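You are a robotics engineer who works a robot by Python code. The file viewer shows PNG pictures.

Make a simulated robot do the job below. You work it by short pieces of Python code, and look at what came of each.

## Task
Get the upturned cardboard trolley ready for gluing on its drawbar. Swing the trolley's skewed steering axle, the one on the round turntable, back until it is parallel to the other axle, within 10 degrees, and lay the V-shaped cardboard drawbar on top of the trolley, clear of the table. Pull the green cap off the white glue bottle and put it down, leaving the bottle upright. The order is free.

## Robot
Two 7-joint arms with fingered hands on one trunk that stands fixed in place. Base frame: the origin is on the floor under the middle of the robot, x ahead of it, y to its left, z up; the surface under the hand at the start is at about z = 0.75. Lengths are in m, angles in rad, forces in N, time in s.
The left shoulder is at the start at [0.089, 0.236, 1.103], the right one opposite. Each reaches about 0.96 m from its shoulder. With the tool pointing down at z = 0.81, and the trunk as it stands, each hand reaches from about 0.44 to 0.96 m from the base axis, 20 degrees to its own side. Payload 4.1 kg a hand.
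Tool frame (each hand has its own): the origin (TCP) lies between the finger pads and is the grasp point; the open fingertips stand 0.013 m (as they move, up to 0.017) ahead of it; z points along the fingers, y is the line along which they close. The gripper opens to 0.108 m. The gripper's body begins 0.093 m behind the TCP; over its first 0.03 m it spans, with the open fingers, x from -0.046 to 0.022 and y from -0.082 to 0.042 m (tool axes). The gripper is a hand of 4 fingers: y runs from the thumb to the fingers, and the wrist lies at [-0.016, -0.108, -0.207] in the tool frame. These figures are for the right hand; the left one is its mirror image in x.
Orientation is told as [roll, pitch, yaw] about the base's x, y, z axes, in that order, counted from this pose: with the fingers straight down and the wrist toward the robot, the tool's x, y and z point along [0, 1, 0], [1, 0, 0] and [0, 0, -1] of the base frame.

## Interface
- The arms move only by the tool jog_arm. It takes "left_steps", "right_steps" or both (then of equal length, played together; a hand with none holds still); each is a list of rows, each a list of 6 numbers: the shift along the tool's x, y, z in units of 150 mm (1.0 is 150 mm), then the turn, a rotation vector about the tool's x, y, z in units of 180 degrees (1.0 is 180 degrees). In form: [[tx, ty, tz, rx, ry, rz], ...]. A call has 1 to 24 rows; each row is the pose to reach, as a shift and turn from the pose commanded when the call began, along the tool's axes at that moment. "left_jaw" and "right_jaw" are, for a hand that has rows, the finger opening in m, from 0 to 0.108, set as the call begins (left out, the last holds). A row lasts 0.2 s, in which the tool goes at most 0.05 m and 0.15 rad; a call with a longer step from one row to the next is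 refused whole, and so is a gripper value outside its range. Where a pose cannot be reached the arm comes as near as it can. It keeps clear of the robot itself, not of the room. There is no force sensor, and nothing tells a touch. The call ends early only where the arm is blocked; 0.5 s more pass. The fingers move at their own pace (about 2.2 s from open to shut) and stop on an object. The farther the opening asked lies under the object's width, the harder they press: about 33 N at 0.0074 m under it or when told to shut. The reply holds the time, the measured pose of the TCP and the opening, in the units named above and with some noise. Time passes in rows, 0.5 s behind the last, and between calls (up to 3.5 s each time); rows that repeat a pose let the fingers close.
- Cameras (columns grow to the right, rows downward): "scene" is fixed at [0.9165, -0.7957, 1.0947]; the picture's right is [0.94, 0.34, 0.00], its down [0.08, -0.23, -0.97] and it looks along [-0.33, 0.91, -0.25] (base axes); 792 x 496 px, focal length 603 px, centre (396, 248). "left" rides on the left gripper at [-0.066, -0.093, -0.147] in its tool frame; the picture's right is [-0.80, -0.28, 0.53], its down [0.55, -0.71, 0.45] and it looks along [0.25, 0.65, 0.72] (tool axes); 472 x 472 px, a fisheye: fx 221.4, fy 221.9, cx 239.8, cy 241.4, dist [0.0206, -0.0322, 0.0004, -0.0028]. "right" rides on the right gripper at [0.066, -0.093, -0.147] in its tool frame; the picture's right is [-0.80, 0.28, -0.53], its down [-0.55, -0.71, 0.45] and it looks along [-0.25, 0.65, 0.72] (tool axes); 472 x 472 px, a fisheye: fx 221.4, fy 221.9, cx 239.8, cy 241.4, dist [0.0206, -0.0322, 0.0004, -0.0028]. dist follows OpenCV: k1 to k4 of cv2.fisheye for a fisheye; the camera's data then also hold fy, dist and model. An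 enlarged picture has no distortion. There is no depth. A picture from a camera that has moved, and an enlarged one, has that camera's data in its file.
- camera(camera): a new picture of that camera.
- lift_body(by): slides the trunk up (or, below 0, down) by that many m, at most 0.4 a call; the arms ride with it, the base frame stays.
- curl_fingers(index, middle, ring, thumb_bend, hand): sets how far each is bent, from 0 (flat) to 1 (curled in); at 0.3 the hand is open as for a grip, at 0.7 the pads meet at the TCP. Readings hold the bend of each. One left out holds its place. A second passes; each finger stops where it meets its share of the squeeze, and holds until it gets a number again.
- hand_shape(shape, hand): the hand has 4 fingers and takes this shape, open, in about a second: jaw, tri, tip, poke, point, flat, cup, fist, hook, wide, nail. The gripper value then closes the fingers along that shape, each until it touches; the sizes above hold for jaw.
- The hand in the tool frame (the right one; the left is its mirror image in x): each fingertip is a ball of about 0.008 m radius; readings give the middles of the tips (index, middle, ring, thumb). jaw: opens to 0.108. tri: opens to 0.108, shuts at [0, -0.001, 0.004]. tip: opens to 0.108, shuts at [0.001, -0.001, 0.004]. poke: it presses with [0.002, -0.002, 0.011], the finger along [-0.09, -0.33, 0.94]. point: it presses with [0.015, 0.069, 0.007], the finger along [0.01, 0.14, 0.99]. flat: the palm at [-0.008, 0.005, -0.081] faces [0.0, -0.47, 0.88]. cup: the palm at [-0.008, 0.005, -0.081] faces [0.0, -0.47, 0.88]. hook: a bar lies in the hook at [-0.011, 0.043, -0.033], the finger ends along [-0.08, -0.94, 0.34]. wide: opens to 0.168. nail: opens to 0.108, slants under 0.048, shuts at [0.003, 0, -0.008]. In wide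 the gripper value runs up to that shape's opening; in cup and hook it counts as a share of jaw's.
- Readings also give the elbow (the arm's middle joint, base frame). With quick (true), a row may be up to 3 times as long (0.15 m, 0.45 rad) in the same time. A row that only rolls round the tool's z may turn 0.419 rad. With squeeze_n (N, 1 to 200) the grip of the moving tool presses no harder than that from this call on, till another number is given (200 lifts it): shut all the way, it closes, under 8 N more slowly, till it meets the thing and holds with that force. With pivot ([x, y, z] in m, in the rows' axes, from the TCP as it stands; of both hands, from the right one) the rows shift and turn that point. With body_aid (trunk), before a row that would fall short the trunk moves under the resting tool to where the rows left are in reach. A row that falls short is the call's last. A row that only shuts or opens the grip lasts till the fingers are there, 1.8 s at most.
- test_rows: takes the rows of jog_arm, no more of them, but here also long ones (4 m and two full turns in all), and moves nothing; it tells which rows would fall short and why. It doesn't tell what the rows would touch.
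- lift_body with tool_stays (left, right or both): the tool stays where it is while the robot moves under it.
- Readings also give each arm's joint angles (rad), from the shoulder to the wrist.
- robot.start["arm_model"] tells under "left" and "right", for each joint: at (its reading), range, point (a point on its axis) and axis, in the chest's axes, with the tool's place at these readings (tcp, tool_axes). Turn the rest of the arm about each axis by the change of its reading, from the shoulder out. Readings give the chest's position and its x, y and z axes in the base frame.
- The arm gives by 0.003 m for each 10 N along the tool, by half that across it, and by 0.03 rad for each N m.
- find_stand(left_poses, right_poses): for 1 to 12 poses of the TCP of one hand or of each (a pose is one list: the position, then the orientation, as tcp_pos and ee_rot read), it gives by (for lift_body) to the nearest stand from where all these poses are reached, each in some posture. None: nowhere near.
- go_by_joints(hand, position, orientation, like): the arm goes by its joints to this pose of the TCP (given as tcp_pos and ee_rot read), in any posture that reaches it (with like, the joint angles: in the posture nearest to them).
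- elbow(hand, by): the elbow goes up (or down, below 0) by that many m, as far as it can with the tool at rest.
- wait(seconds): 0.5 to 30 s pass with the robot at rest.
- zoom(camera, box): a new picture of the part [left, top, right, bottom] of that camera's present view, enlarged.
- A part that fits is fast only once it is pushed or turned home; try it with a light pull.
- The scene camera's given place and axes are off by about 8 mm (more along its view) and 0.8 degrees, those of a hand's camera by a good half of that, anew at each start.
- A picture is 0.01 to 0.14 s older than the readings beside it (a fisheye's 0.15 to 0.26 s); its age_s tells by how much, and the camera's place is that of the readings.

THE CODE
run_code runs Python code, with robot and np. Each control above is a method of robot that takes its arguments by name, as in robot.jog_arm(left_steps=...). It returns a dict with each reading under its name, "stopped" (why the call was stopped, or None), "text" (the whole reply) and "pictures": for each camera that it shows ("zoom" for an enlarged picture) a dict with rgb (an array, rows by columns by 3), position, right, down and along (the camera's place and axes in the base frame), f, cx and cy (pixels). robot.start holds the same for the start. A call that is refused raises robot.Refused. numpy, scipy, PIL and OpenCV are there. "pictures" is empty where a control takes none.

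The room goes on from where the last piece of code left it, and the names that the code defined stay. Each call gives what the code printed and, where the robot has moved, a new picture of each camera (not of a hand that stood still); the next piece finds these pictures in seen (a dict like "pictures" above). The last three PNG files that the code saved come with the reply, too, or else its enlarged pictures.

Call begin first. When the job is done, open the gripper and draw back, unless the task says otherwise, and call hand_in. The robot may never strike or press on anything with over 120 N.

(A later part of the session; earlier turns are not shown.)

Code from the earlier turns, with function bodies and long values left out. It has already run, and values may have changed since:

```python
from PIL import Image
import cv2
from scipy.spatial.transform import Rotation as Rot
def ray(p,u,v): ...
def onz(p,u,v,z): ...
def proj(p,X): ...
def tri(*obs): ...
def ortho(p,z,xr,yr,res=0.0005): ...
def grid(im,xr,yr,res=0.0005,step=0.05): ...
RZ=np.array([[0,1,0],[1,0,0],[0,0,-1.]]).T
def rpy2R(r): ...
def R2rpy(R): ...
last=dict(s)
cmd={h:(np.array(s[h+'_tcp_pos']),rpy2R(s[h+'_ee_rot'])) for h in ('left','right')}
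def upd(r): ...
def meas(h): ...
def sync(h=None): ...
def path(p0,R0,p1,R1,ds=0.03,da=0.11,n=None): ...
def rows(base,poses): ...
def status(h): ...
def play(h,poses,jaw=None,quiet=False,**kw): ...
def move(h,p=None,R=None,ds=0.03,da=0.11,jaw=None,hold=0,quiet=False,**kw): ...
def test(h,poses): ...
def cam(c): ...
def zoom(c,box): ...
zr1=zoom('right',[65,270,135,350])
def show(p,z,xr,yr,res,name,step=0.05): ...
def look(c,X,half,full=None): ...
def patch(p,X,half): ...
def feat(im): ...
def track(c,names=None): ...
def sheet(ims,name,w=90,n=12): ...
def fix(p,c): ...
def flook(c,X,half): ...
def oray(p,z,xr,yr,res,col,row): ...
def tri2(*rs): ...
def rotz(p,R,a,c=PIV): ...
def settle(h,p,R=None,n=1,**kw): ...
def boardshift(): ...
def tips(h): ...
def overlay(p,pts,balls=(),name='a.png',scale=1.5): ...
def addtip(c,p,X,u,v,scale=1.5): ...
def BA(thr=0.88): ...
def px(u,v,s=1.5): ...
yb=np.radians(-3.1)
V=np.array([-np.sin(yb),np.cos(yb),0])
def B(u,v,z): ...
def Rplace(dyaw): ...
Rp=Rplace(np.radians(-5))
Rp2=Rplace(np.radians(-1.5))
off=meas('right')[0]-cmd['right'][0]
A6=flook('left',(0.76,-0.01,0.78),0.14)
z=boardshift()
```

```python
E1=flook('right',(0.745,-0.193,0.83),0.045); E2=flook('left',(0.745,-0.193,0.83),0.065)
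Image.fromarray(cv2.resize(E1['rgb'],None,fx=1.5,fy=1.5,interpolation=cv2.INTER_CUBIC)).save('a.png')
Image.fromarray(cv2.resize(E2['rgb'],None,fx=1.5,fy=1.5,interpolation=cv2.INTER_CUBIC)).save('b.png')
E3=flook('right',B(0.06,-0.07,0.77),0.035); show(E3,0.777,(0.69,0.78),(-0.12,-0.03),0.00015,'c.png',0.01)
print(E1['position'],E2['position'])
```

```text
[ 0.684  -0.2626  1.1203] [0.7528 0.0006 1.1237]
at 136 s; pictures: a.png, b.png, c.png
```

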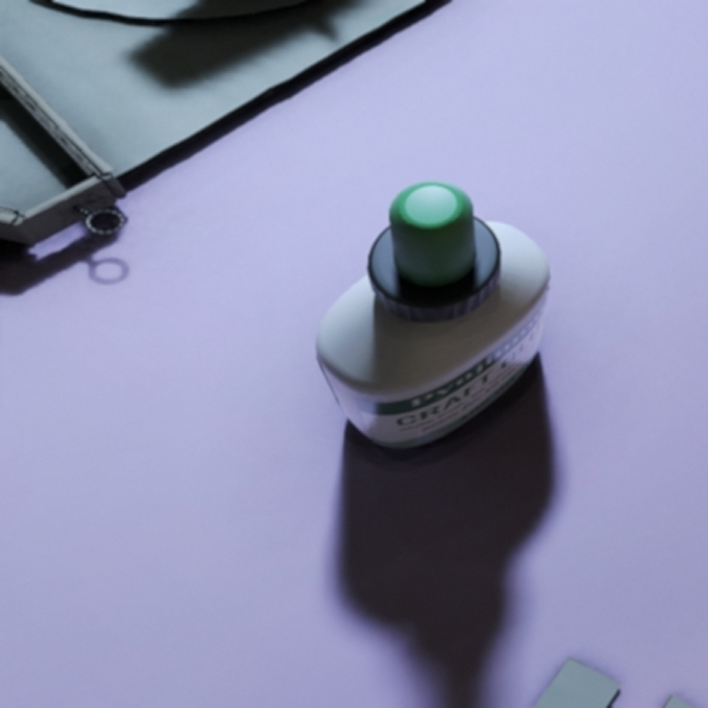

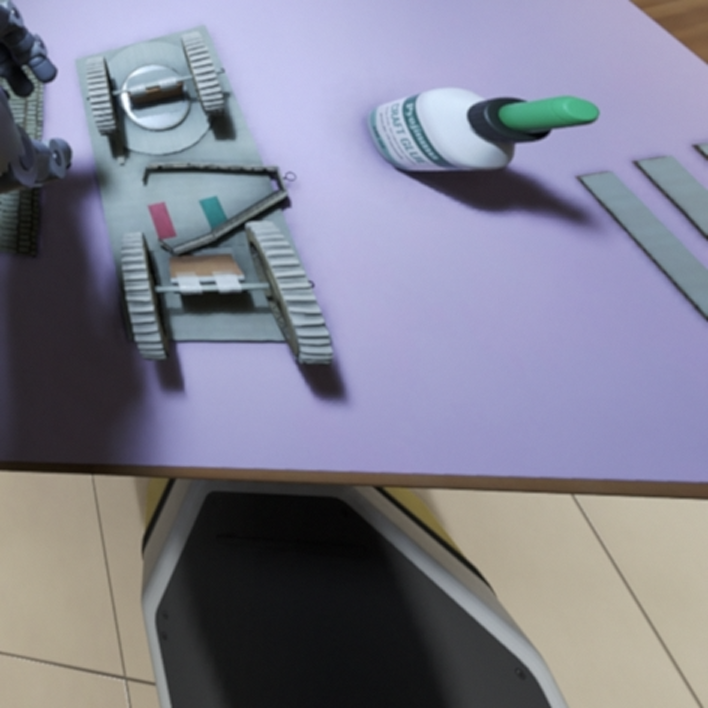

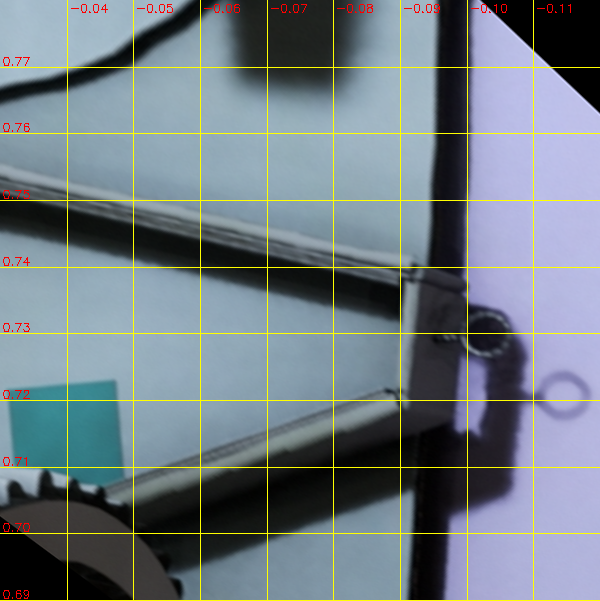

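```python
CT,e=tri((E1,*px(432,205)),(E2,*px(581,109))); print('cap top',CT,e)
Rn=Rot.from_euler('z',yb).as_matrix()@Rot.from_euler('x',0.09).as_matrix()@RZ
PN=np.array([0.731,-0.1055,0.778])
move('left',[0.84,0.19,0.90],rpy2R([0,0,-0.95]),ds=0.025,quiet=True)
move('right',[0.731,-0.1055,0.96],Rn,jaw=0.004,hold=2)
move('right',PN+[0,0,0.09],Rn,ds=0.015,hold=1)
off=meas('right')[0]-cmd['right'][0]
move('right',PN+[0,0,0.035]-off,Rn,ds=0.01,hold=1)
print(last['right_fingertips'])
z=flook('right',(0.735,-0.15,0.82),0.07);Image.fromarray(z['rgb']).save('a.png')
z=zoom('scene',[380,240,560,400]);Image.fromarray(z['rgb']).save('b.png')
z=flook('left',(0.735,-0.11,0.82),0.06);Image.fromarray(z['rgb']).save('c.png')
```

```text
cap top [ 0.7465 -0.1917  0.8953] [0.0002, 0.0002]
right pos [ 0.7311 -0.105   0.9602] rot [ 0.088 -0.004 -0.052] w 0.0019 q [1.243, 0.747, -0.918, 1.808, 0.874, -1.555, 1.253] elbow [0.4352, -0.3995, 1.0499] err [0.0001 0.0005 0.0002] rerr [-0.0022 -0.0039  0.0021]
right pos [ 0.7312 -0.1052  0.8698] rot [ 0.091 -0.003 -0.051] w 0.0019 q [1.105, 0.714, -0.993, 1.791, 0.723, -1.436, 1.278] elbow [0.421, -0.4027, 0.9999] err [0.0002 0.0003 0.0018] rerr [ 0.0008 -0.003   0.0031]
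right pos [ 0.7291 -0.1045  0.8142] rot [ 0.091 -0.003 -0.051] w 0.0019 q [1.026, 0.682, -1.031, 1.751, 0.632, -1.365, 1.286] elbow [0.4081, -0.3996, 0.9662] err [-0.0017  0.0013  0.003 ] rerr [ 0.0008 -0.003   0.0031]
[[0.001, 0.0086, 0.0051], [-0.0094, -0.0038, -0.0515], [-0.0269, -0.0083, -0.0598], [0.0008, -0.0101, 0.0033]]
at 145 s; pictures: scene, right, left, a.png, b.png, c.png
```

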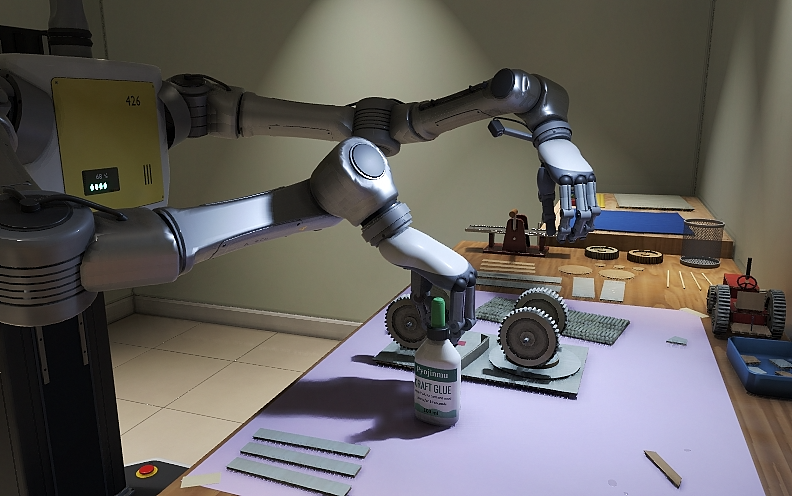

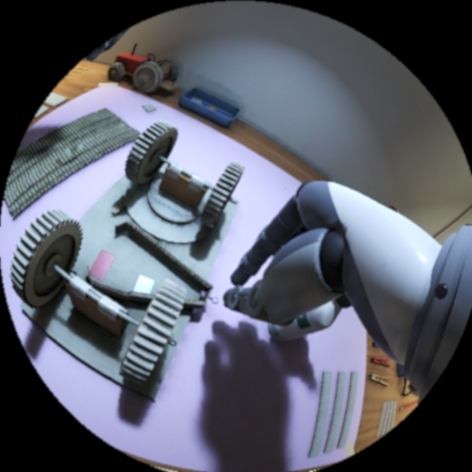

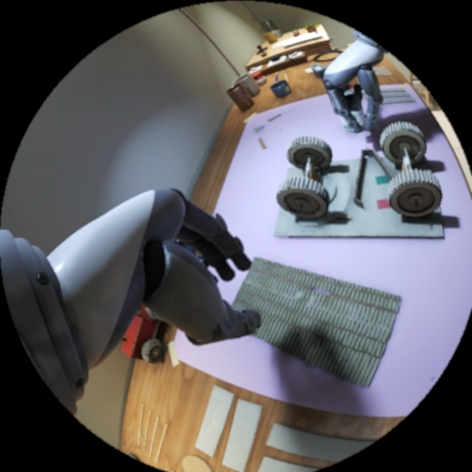

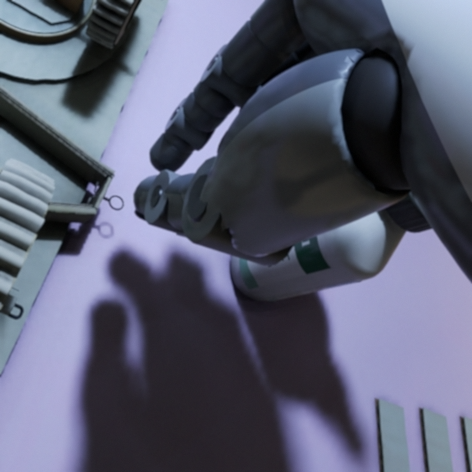

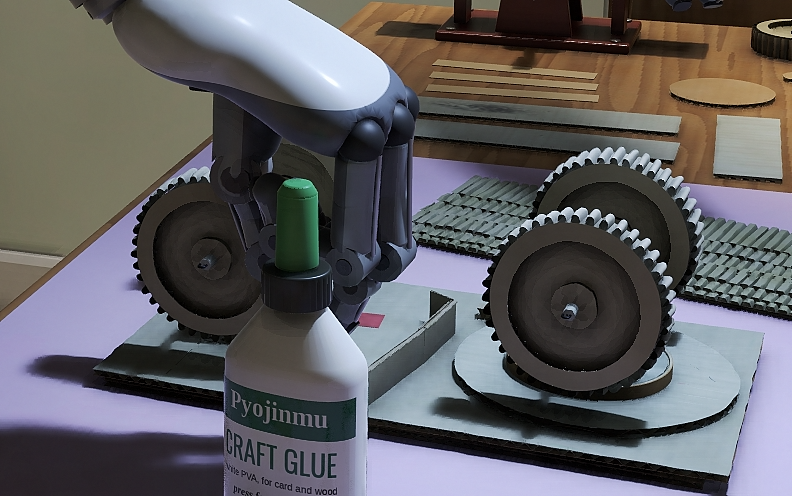

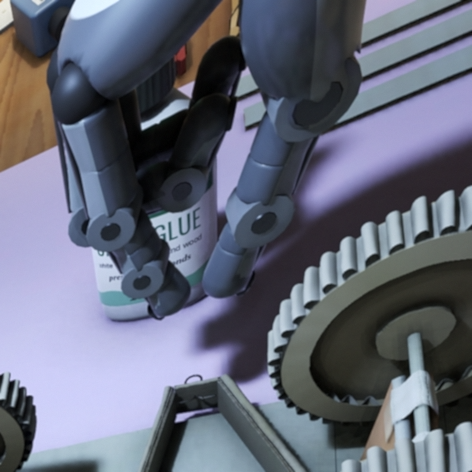

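```python
off=meas('right')[0]-cmd['right'][0]
move('right',PN+[0.0005,0,0.0005]-off,Rn,ds=0.006,hold=2)
z=flook('right',B(0.06,-0.06,0.77),0.045);Image.fromarray(z['rgb']).save('a.png')
move('right',cmd['right'][0]+0.011*V,ds=0.002,hold=2)
z=flook('right',B(0.06,-0.04,0.77),0.06);Image.fromarray(z['rgb']).save('b.png')
z=flook('left',B(0.06,-0.03,0.78),0.06);Image.fromarray(z['rgb']).save('c.png')
boardshift();
```

```text
right pos [ 0.7316 -0.1048  0.7778] rot [ 0.091 -0.003 -0.051] w 0.0019 q [0.99, 0.667, -1.066, 1.707, 0.586, -1.302, 1.295] elbow [0.3993, -0.3986, 0.9527] err [-0.0016  0.002   0.0023] rerr [ 0.0008 -0.003   0.0031]
right pos [ 0.7328 -0.0946  0.7787] rot [ 0.091 -0.003 -0.051] w 0.0017 q [0.998, 0.644, -1.072, 1.693, 0.579, -1.311, 1.3] elbow [0.4077, -0.3897, 0.9496] err [-0.001   0.0012  0.0032] rerr [ 0.0008 -0.003   0.0031]
px shifts (0.4 mm/px) corner, far corner, fixed hub, bottle: [(2, -3, 0.99), (-2, 0, 0.76), (1, -1, 0.46), (0, 0, 0.77)]
at 148 s; pictures: scene, right, a.png, b.png, c.png
```

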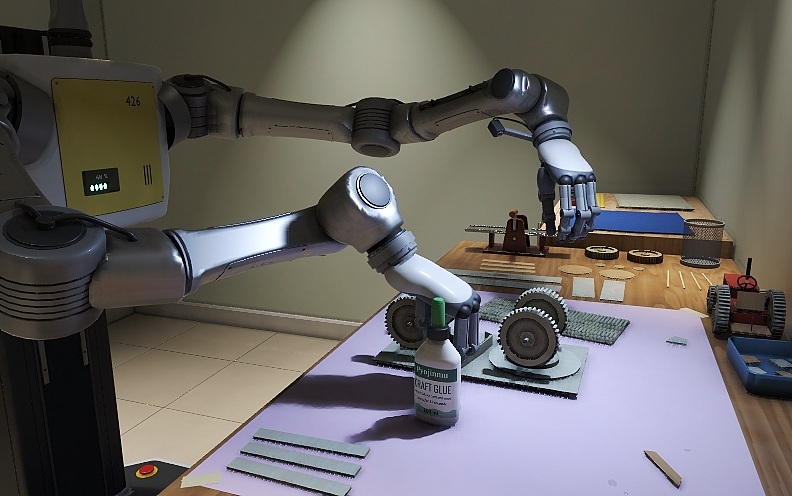

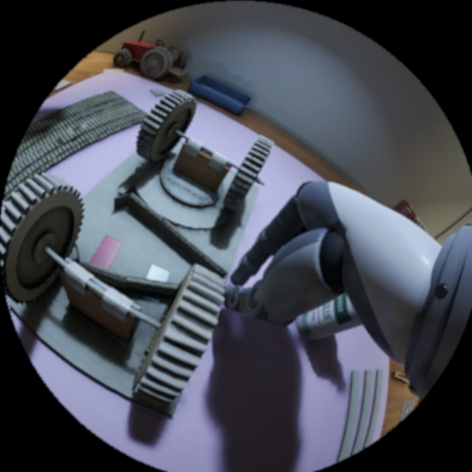

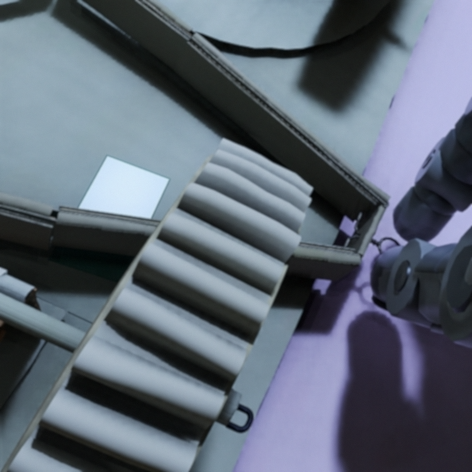

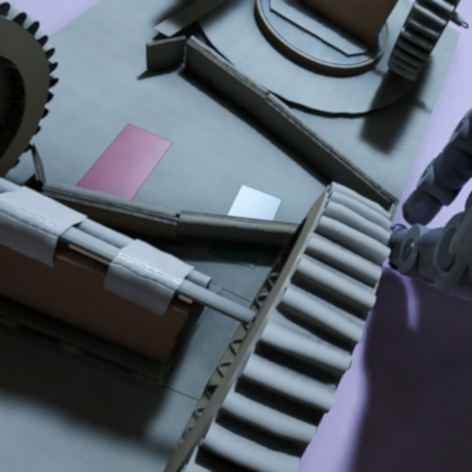

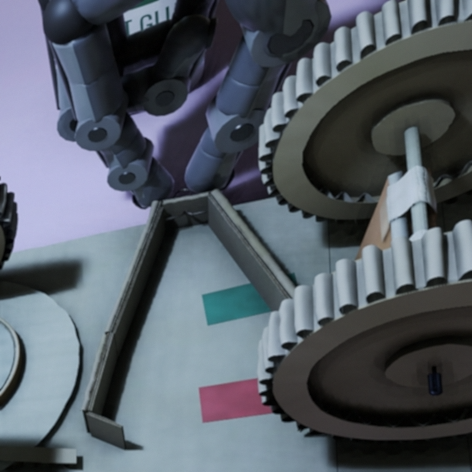

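```python
move('right',cmd['right'][0]+0.0045*V,ds=0.0015,hold=2)
move('right',cmd['right'][0]-0.006*V,ds=0.003,quiet=True)
move('right',cmd['right'][0]+[0,0,0.06],ds=0.01,quiet=True)
move('right',cmd['right'][0]+[0,0,0.13],ds=0.025,quiet=True)
move('right',[0.78,-0.32,0.97],rpy2R([0,0,0.1]),hold=1)
move('left',[0.80,0.055,0.95],rpy2R([-0.15,0.2,0.2]),hold=3)
A6=flook('left',(0.74,-0.02,0.78),0.09);show(A6,0.775,(0.64,0.82),(-0.12,0.09),0.00025,'a.png')
z=boardshift();Image.fromarray(z['rgb']).save('b.png')
E3=flook('right',B(0.06,-0.04,0.77),0.06);Image.fromarray(E3['rgb']).save('c.png')
```

```text
right pos [ 0.7333 -0.0894  0.7775] rot [ 0.091 -0.003 -0.051] w 0.0017 q [1.002, 0.634, -1.072, 1.689, 0.576, -1.314, 1.304] elbow [0.4102, -0.3879, 0.9488] err [-0.0007  0.0019  0.002 ] rerr [ 0.0008 -0.003   0.0031]
right pos [ 0.7789 -0.3198  0.9707] rot [0.002 0.    0.105] w 0.0017 q [1.143, 1.023, -0.803, 1.587, 1.086, -1.302, 0.642] elbow [0.3773, -0.4933, 1.0751] err [-0.0011  0.0002  0.0007] rerr [0.002  0.0002 0.005 ]
left pos [0.7982 0.0544 0.9512] rot [-0.147  0.199  0.201] w 0.0342 q [1.396, 0.513, -0.948, 1.285, 1.016, -1.525, 1.215] elbow [0.4664, 0.3029, 1.0746] err [-0.0018 -0.0006  0.0012] rerr [ 0.0031 -0.0004  0.0004]
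px shifts (0.4 mm/px) corner, far corner, fixed hub, bottle: [(2, -3, 0.99), (-2, 0, 0.76), (1, -1, 0.72), (0, 0, 0.69)]
at 159 s; pictures: scene, right, left, a.png, b.png, c.png
```

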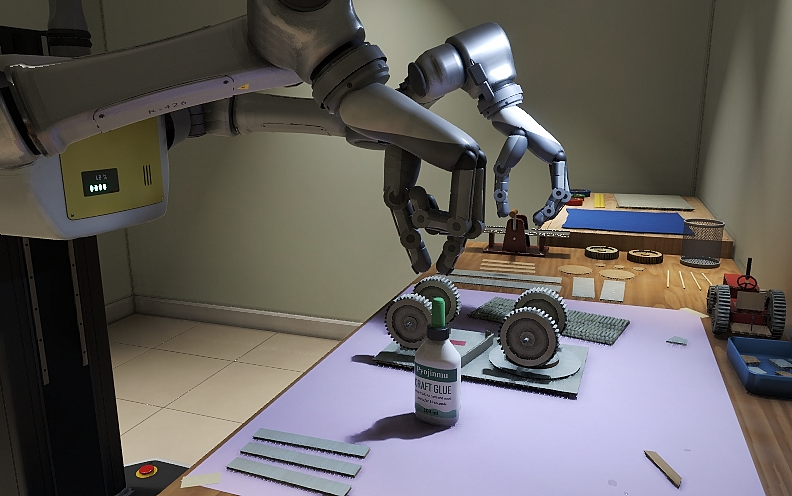

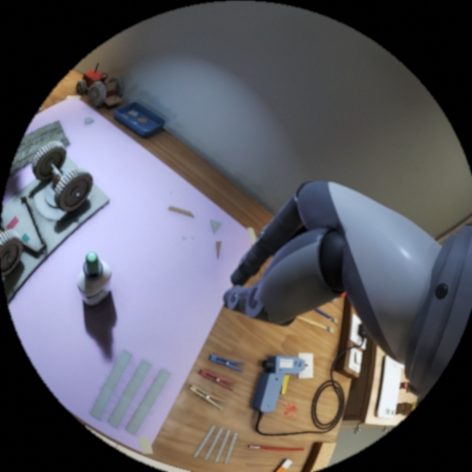

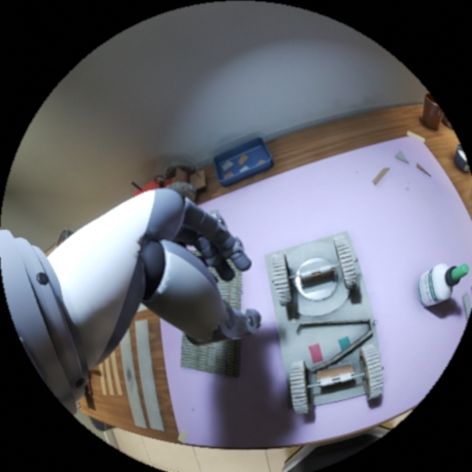

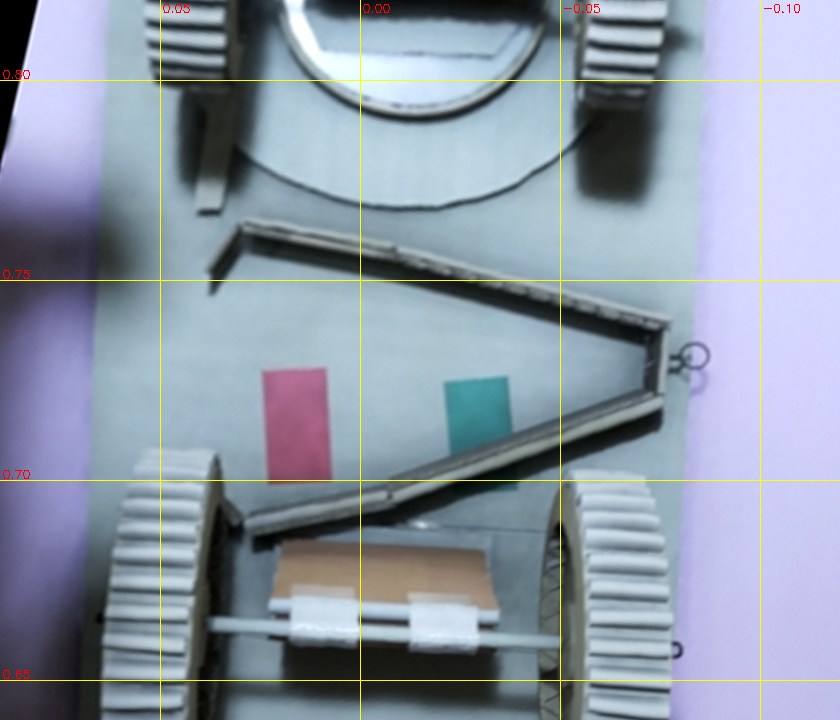

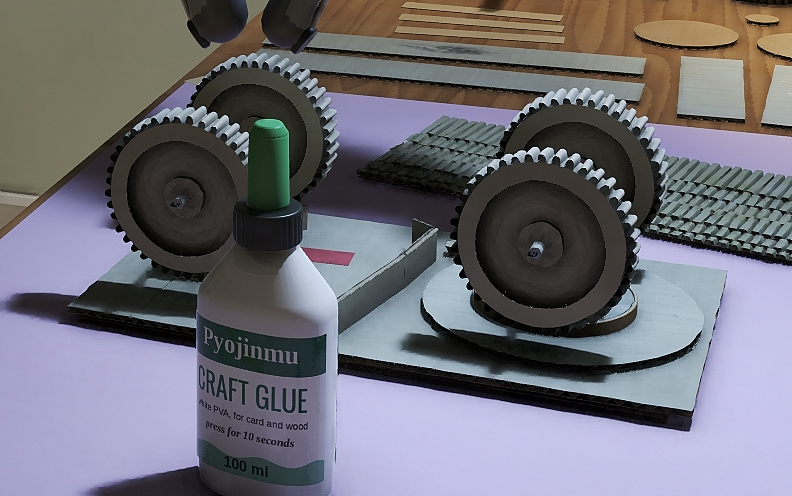

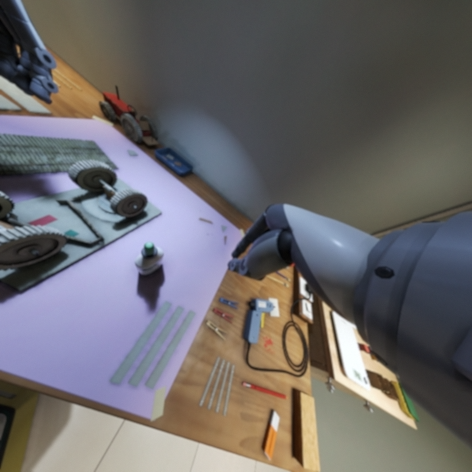

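```python
E1=flook('right',(0.745,-0.193,0.83),0.045)
show(E1,0.829,(0.70,0.80),(-0.24,-0.14),0.00015,'a.png',0.01)
zz=fix(zr1,'right'); show(zz,0.829,(0.70,0.80),(-0.24,-0.14),0.00015,'b.png',0.01)
yb_=np.radians(-14)
def Rside(yaw,tilt):
    y=np.array([np.cos(yaw),np.sin(yaw),0]); a=np.array([-np.sin(yaw),np.cos(yaw),0])
    z=a*np.cos(tilt)+np.array([0,0,-np.sin(tilt)]); return np.array([np.cross(y,z),y,z]).T
for tilt in (0.25,0.35,0.5):
    Rs=Rside(yb_,tilt); PS=np.array([0.7465,-0.192,0.803])-0.004*Rs[:,2]
    pre=PS-0.09*Rs[:,2]
    print(tilt,R2rpy(Rs))
    test('right',path(*cmd['right'],pre+[0,0,0.08],Rs,n=14)+path(pre+[0,0,0.08],Rs,pre,Rs,n=3)+path(pre,Rs,PS,Rs,n=3))
```

```text
0.25 [ 1.3208  0.     -0.2443]
every row is in reach
right fingertips at the last pose, as now bent (base frame): [[0.755, -0.191, 0.806], [0.728, -0.243, 0.81], [0.721, -0.255, 0.794], [0.736, -0.189, 0.806]]
0.35 [ 1.2208  0.     -0.2443]
every row is in reach
right fingertips at the last pose, as now bent (base frame): [[0.755, -0.191, 0.806], [0.728, -0.242, 0.815], [0.721, -0.256, 0.801], [0.736, -0.188, 0.806]]
0.5 [ 1.0708  0.     -0.2443]
every row is in reach
right fingertips at the last pose, as now bent (base frame): [[0.755, -0.191, 0.805], [0.729, -0.24, 0.823], [0.721, -0.255, 0.812], [0.736, -0.188, 0.806]]
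at 159 s; pictures: scene, a.png, b.png
```

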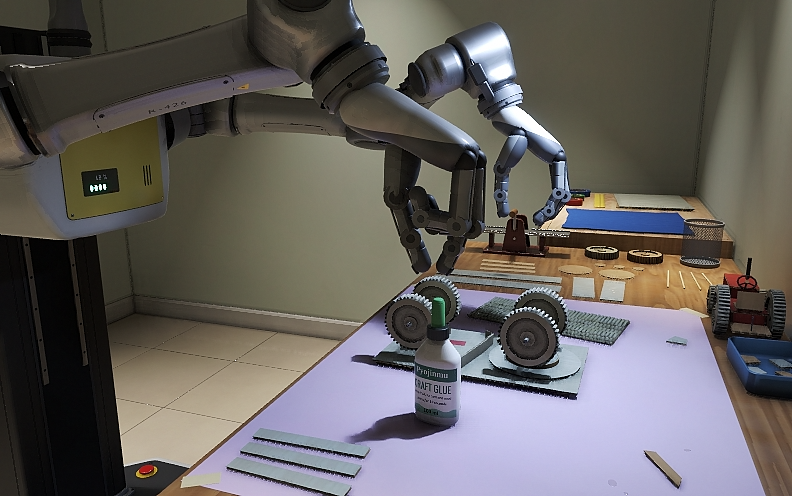

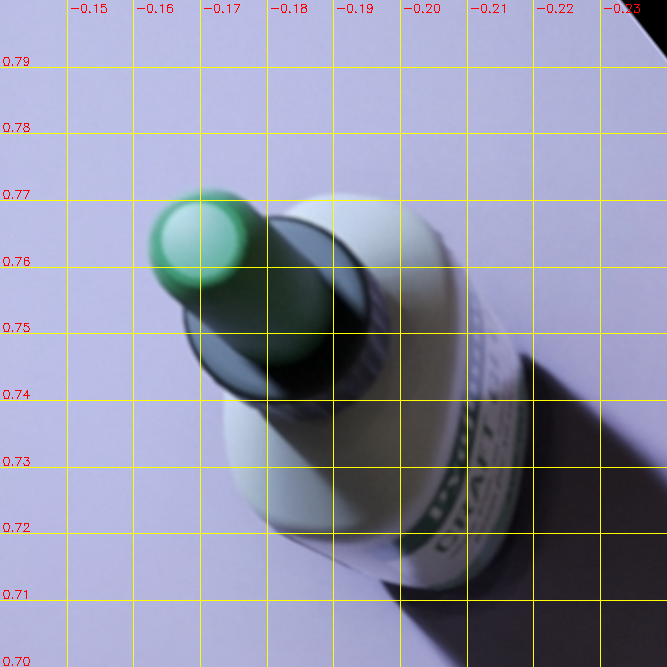

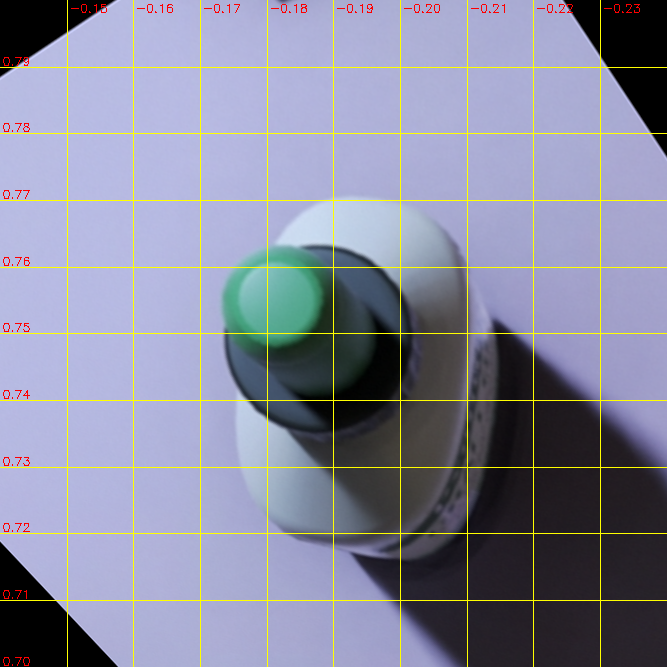

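```python
BC=np.array([0.7458,-0.192,0.803])
Rs=Rside(np.radians(-12),0.33); PS=BC-0.004*Rs[:,2]
AH=np.array([Rs[0,2],Rs[1,2],0]);AH/=np.linalg.norm(AH)
pre=PS-0.09*AH+[0,0,0.01]
upd(robot.hand_shape(shape='tri',hand='right'))
move('right',pre+[0,-0.02,0.12],Rs,ds=0.02,da=0.09,jaw=0.085,hold=1)
move('right',pre+[0,0,0.03],Rs,ds=0.015,hold=1)
```

```text
right pos [ 0.7233 -0.3024  0.9367] rot [ 1.242 -0.002 -0.211] w 0.0822 q [0.471, 1.002, -0.255, 1.775, 1.499, -0.614, 1.0] elbow [0.2426, -0.544, 0.9207] err [-0.003   0.0013  0.0024] rerr [ 0.0008 -0.0022 -0.0016]
right pos [ 0.725  -0.2819  0.8456] rot [ 1.242  0.    -0.21 ] w 0.0822 q [0.41, 0.885, -0.309, 1.702, 1.485, -0.541, 0.853] elbow [0.2358, -0.5162, 0.876] err [-0.0013  0.0018  0.0013] rerr [ 0.0012 -0.0003 -0.0006]
at 166 s; pictures: scene, right
```

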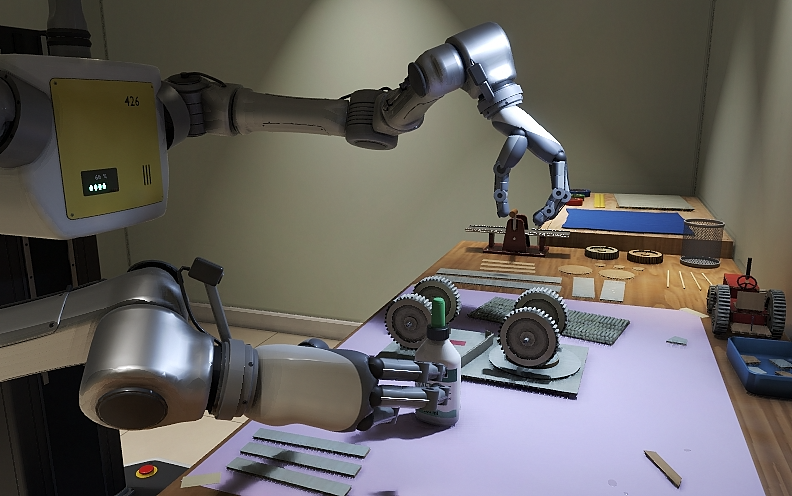

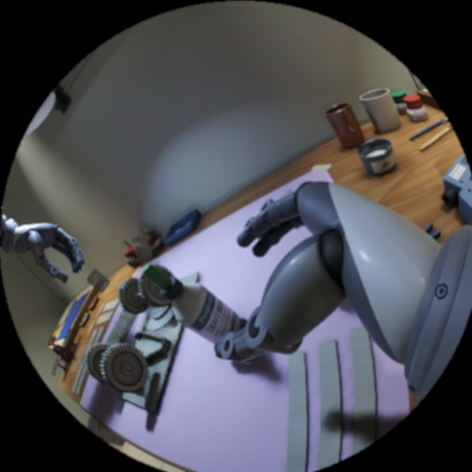

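```python
off=meas('right')[0]-cmd['right'][0]
move('right',PS-0.045*AH+[0,0,0.004]-off,Rs,ds=0.012,hold=1)
move('left',[0.80,-0.06,0.98],rpy2R([0,0.0,-0.55]),ds=0.02,hold=1)
z=zoom('scene',[150,260,500,490]);Image.fromarray(z['rgb']).save('a.png')
off=meas('right')[0]-cmd['right'][0]
move('right',PS-off,Rs,ds=0.008,jaw=0.07,hold=2)
T=tips('right');print(T)
z=flook('left',BC+[0,0,0.02],0.06);overlay(z,[BC],[T[0],T[1],T[3]],'b.png')
z=flook('right',BC+[0,0,0.02],0.06);overlay(z,[BC,CT],[T[0],T[1],T[3]],'c.png')
```

```text
right pos [ 0.7355 -0.2398  0.8093] rot [ 1.241  0.001 -0.211] w 0.0822 q [0.428, 0.785, -0.377, 1.663, 1.367, -0.494, 0.881] elbow [0.2481, -0.4882, 0.8518] err [-0.0015  0.0018  0.0023] rerr [ 0.0004  0.0009 -0.0016]
left pos [ 0.7992 -0.0603  0.9803] rot [ 0.    -0.002 -0.549] w 0.0342 q [1.485, 0.384, -0.976, 1.203, 1.086, -1.25, 0.532] elbow [0.4754, 0.2439, 1.0957] err [-0.0008 -0.0003  0.0003] rerr [-0.001  -0.0017  0.001 ]
right pos [ 0.7464 -0.1962  0.8038] rot [ 1.242  0.002 -0.209] w 0.0689 q [0.456, 0.696, -0.41, 1.656, 1.19, -0.496, 0.997] elbow [0.2631, -0.4621, 0.8364] err [-0.001  0.003  0.001] rerr [0.0016 0.0017 0.0004]
[array([ 0.7894, -0.1991,  0.8103]), array([ 0.7888, -0.2047,  0.7928]), array([ 0.7247, -0.2583,  0.7977]), array([ 0.7044, -0.1871,  0.7983])]
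at 171 s; pictures: scene, right, left, a.png, b.png, c.png
```

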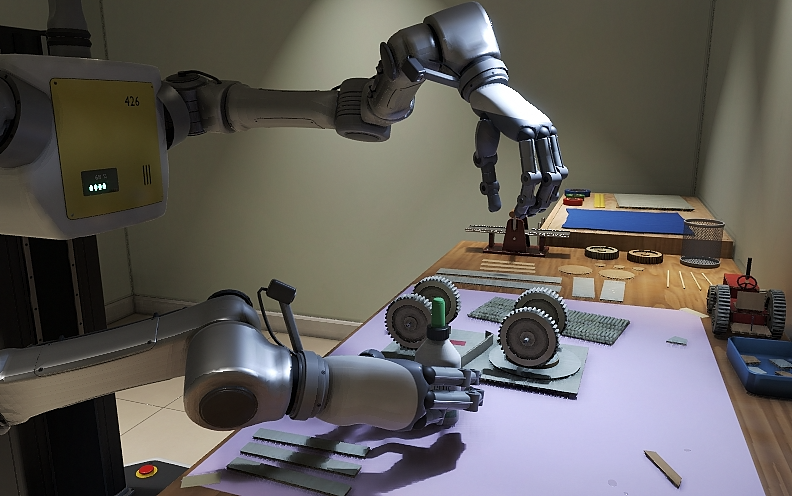

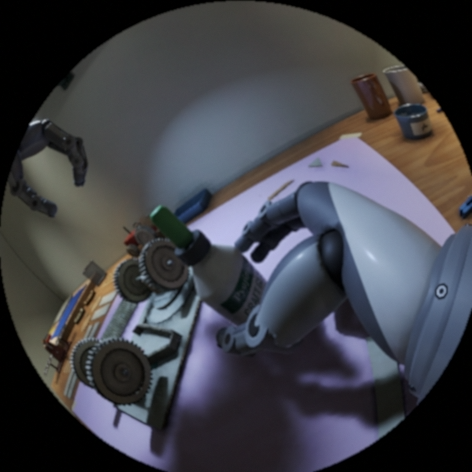

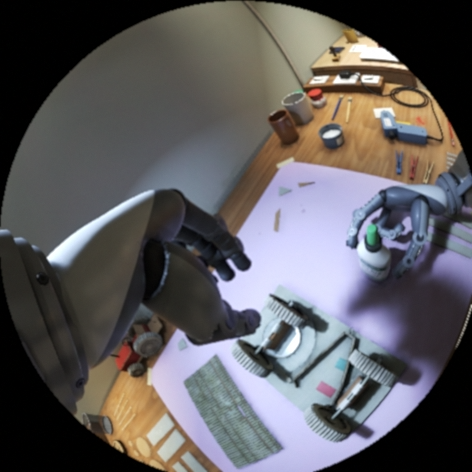

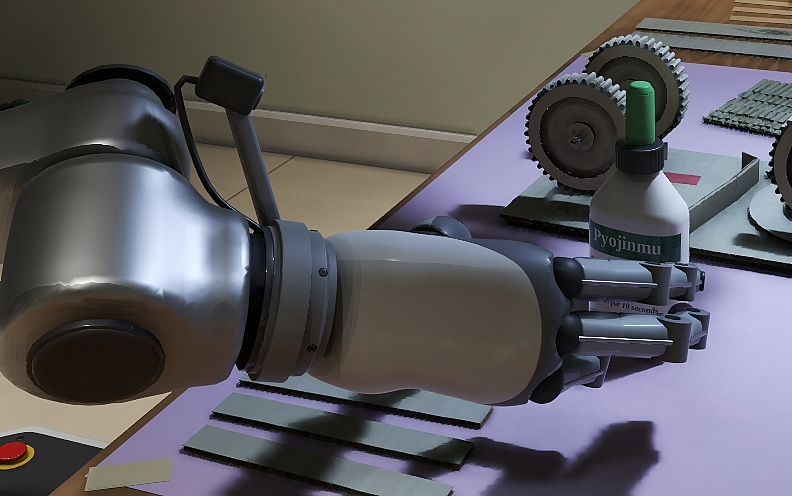

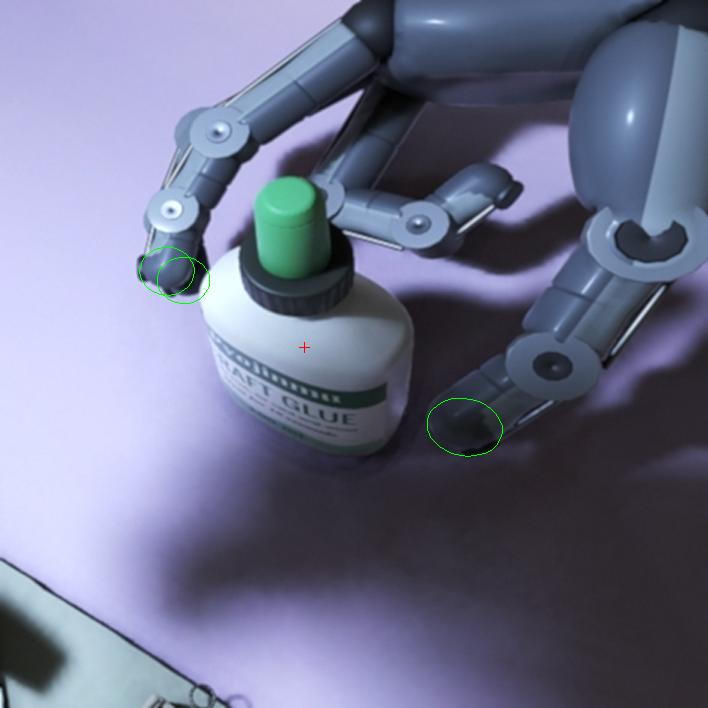

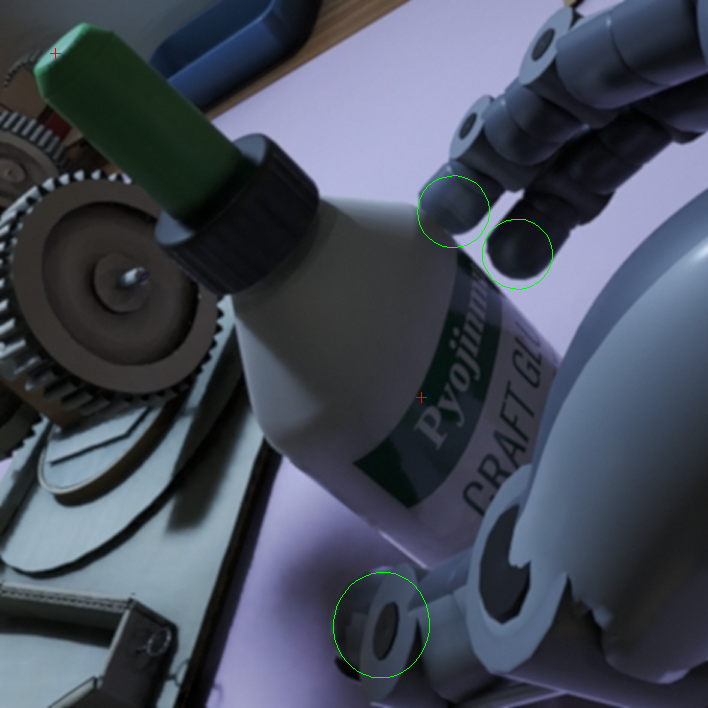

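```python
BREF=zoom('scene',[400,280,480,360])
move('right',cmd['right'][0]+0.002*AH-0.001*Rs[:,1],hold=1)
move('right',jaw=0.0,hold=8,squeeze_n=5)
print(last['right_fingertips'])
move('right',jaw=0.0,hold=4,squeeze_n=14)
print(last['right_fingertips'])
z=zoom('scene',[400,280,480,360]); Image.fromarray(np.hstack([BREF['rgb'][:,150:640],z['rgb'][:,150:640]])).save('a.png')
upd(robot.hand_shape(shape='tri',hand='left'))
Rc=rpy2R([0,0,np.radians(-35)])
PC=np.array([CT[0],CT[1],0.886])-0.0016*Rc[:,1]
test('left',path(*cmd['left'],PC+[0,0,0.07],Rc,n=6)+path(PC+[0,0,0.07],Rc,PC,Rc,n=3))
move('left',PC+[0,0,0.07],Rc,ds=0.02,jaw=0.04,hold=2)
move('left',PC+[0,0,0.035],Rc,ds=0.01,hold=2)
print(last['left_fingertips'])
TL=tips('left')
F1=flook('left',CT,0.03);overlay(F1,[CT],[TL[0],TL[1],TL[3]],'b.png')
F2=flook('right',CT+[0,0,0.01],0.035);overlay(F2,[CT],[TL[0],TL[1],TL[3]],'c.png')
```

```text
right pos [ 0.7459 -0.1959  0.8039] rot [ 1.242  0.003 -0.209] w 0.0689 q [0.457, 0.693, -0.41, 1.656, 1.185, -0.496, 1.0] elbow [0.2637, -0.4581, 0.837] err [-0.0009  0.0011  0.0011] rerr [0.0018 0.0027 0.0004]
right pos [ 0.7458 -0.1961  0.804 ] rot [ 1.242  0.003 -0.209] w 0.0479 q [0.457, 0.693, -0.41, 1.656, 1.185, -0.496, 1.0] elbow [0.2637, -0.4581, 0.837] err [-0.001   0.0009  0.0012] rerr [0.0018 0.0027 0.0004]
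[[0.0092, 0.0314, 0.0043], [-0.0092, 0.0327, 0.0042], [-0.0269, -0.0063, -0.0693], [-0.0029, -0.033, 0.0039]]
right pos [ 0.7459 -0.1961  0.8039] rot [ 1.242  0.002 -0.209] w 0.0451 q [0.457, 0.693, -0.41, 1.656, 1.185, -0.496, 1.0] elbow [0.2637, -0.4581, 0.837] err [-0.0009  0.0009  0.0011] rerr [0.0016 0.0017 0.0004]
[[0.0087, 0.0292, 0.0053], [-0.0088, 0.0309, 0.0045], [-0.0263, -0.0045, -0.0714], [-0.0022, -0.0324, 0.0022]]
every row is in reach
left fingertips at the last pose, as now bent (base frame): [[0.786, -0.231, 0.882], [0.8, -0.218, 0.883], [0.753, -0.163, 0.943], [0.698, -0.151, 0.885]]
left pos [ 0.7445 -0.1909  0.9557] rot [-0.003  0.003 -0.602] w 0.0399 q [1.538, 0.176, -1.056, 1.15, 1.028, -1.22, 0.672] elbow [0.4679, 0.1628, 1.0903] err [-0.0007 -0.0001 -0.0003] rerr [-0.0008  0.0042  0.0089]
left pos [ 0.7448 -0.1907  0.922 ] rot [ 0.002  0.002 -0.611] w 0.0399 q [1.487, 0.164, -1.08, 1.155, 0.984, -1.185, 0.679] elbow [0.4663, 0.1623, 1.0664] err [-0.0004  0.0001  0.001 ] rerr [ 0.0028  0.0005 -0.0001]
[[-0.0087, 0.0285, 0.0045], [0.0106, 0.0268, 0.0039], [0.027, -0.008, -0.059], [0.0017, -0.0281, 0.0026]]
at 182 s; pictures: scene, right, left, a.png, b.png, c.png
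```

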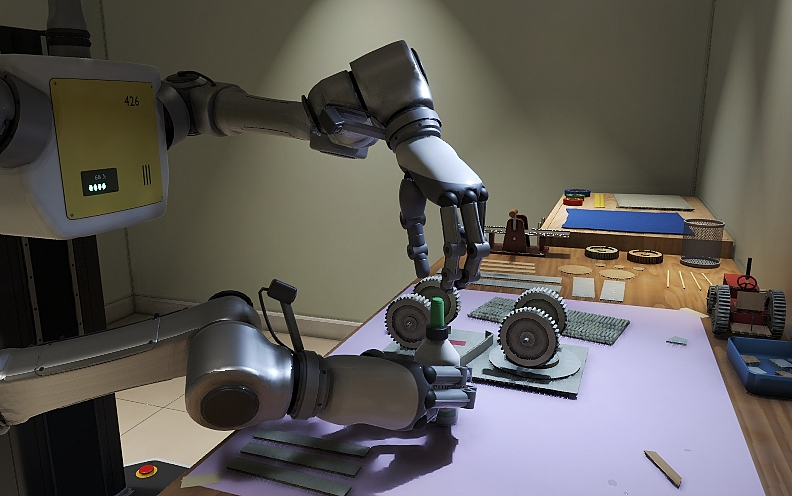

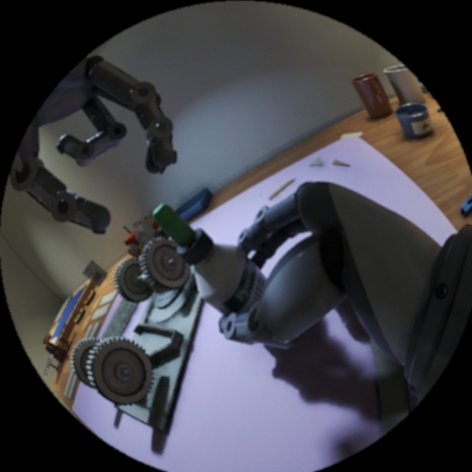

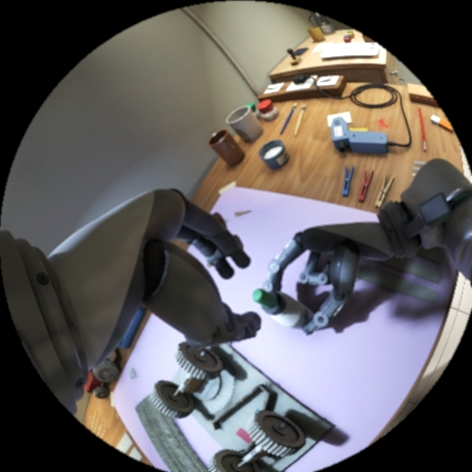

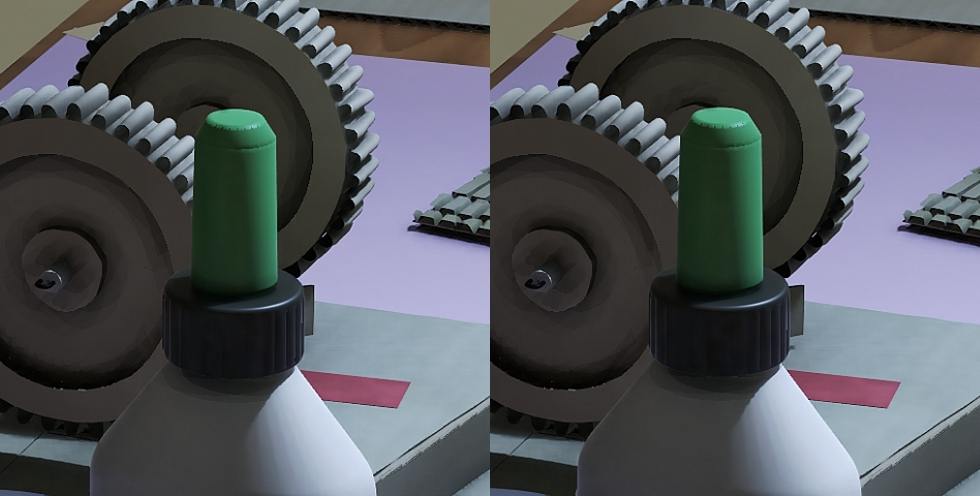

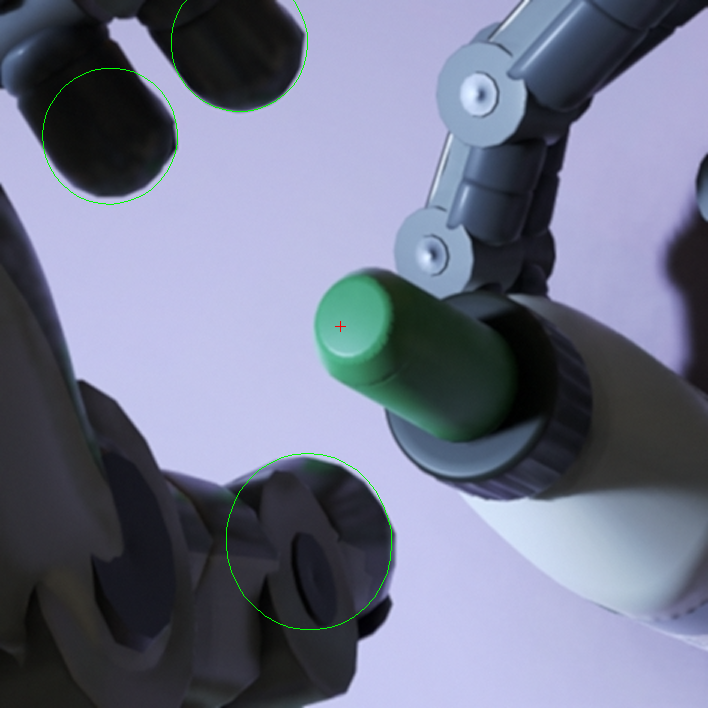

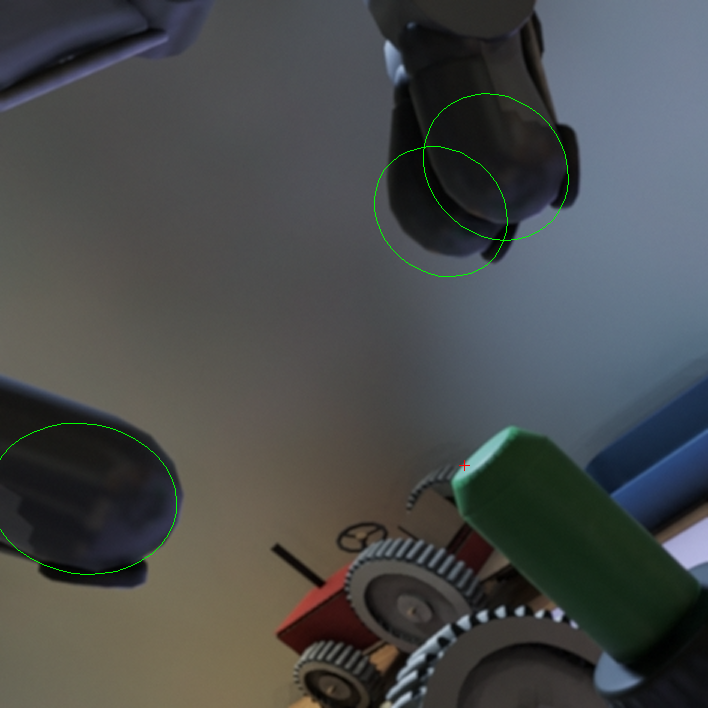

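```python
CT2,e=tri((F1,*px(354,314)),(F2,*px(484,456)));print(CT2,e, onz(F1,*px(354,314),0.8953))
CT2=onz(F1,*px(354,314),0.8948)
PC=np.array([CT2[0],CT2[1],0.885])-0.0014*Rc[:,1]
off=meas('left')[0]-cmd['left'][0]
move('left',PC+[0,0,0.02]-off,Rc,ds=0.008,quiet=True)
move('left',PC-off,Rc,ds=0.006,hold=2)
move('left',jaw=0.024,hold=4)
print(PC,last['left_fingertips'])
TL=tips('left')
F1=flook('left',CT2-[0,0,0.01],0.022);overlay(F1,[CT2],[TL[0],TL[1],TL[3]],'b.png')
F2=flook('right',CT2-[0,0,0.01],0.03);overlay(F2,[CT2],[TL[0],TL[1],TL[3]],'c.png')
z=zoom('scene',[400,270,480,350]); Image.fromarray(z['rgb']).save('a.png')
```

```text
[ 0.7468 -0.1941  0.8946] [0.0006, 0.0006] [ 0.7458 -0.1937  0.8953]
left pos [ 0.7444 -0.1933  0.8841] rot [ 0.002  0.002 -0.611] w 0.0399 q [1.436, 0.143, -1.105, 1.14, 0.939, -1.141, 0.682] elbow [0.4643, 0.1613, 1.0447] err [-0.001  -0.0003  0.0001] rerr [ 0.0028  0.0005 -0.0001]
left pos [ 0.7445 -0.1933  0.8842] rot [ 0.002  0.002 -0.611] w 0.0245 q [1.436, 0.143, -1.105, 1.14, 0.939, -1.141, 0.682] elbow [0.4643, 0.1613, 1.0447] err [-0.0009 -0.0003  0.0002] rerr [ 0.0028  0.0005 -0.0001]
[ 0.7449 -0.1929  0.885 ] [[-0.0091, 0.0205, 0.004], [0.0099, 0.0202, 0.004], [0.0269, -0.008, -0.0599], [0.0006, -0.0206, 0.0033]]
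at 187 s; pictures: scene, left, b.png, c.png, a.png
```

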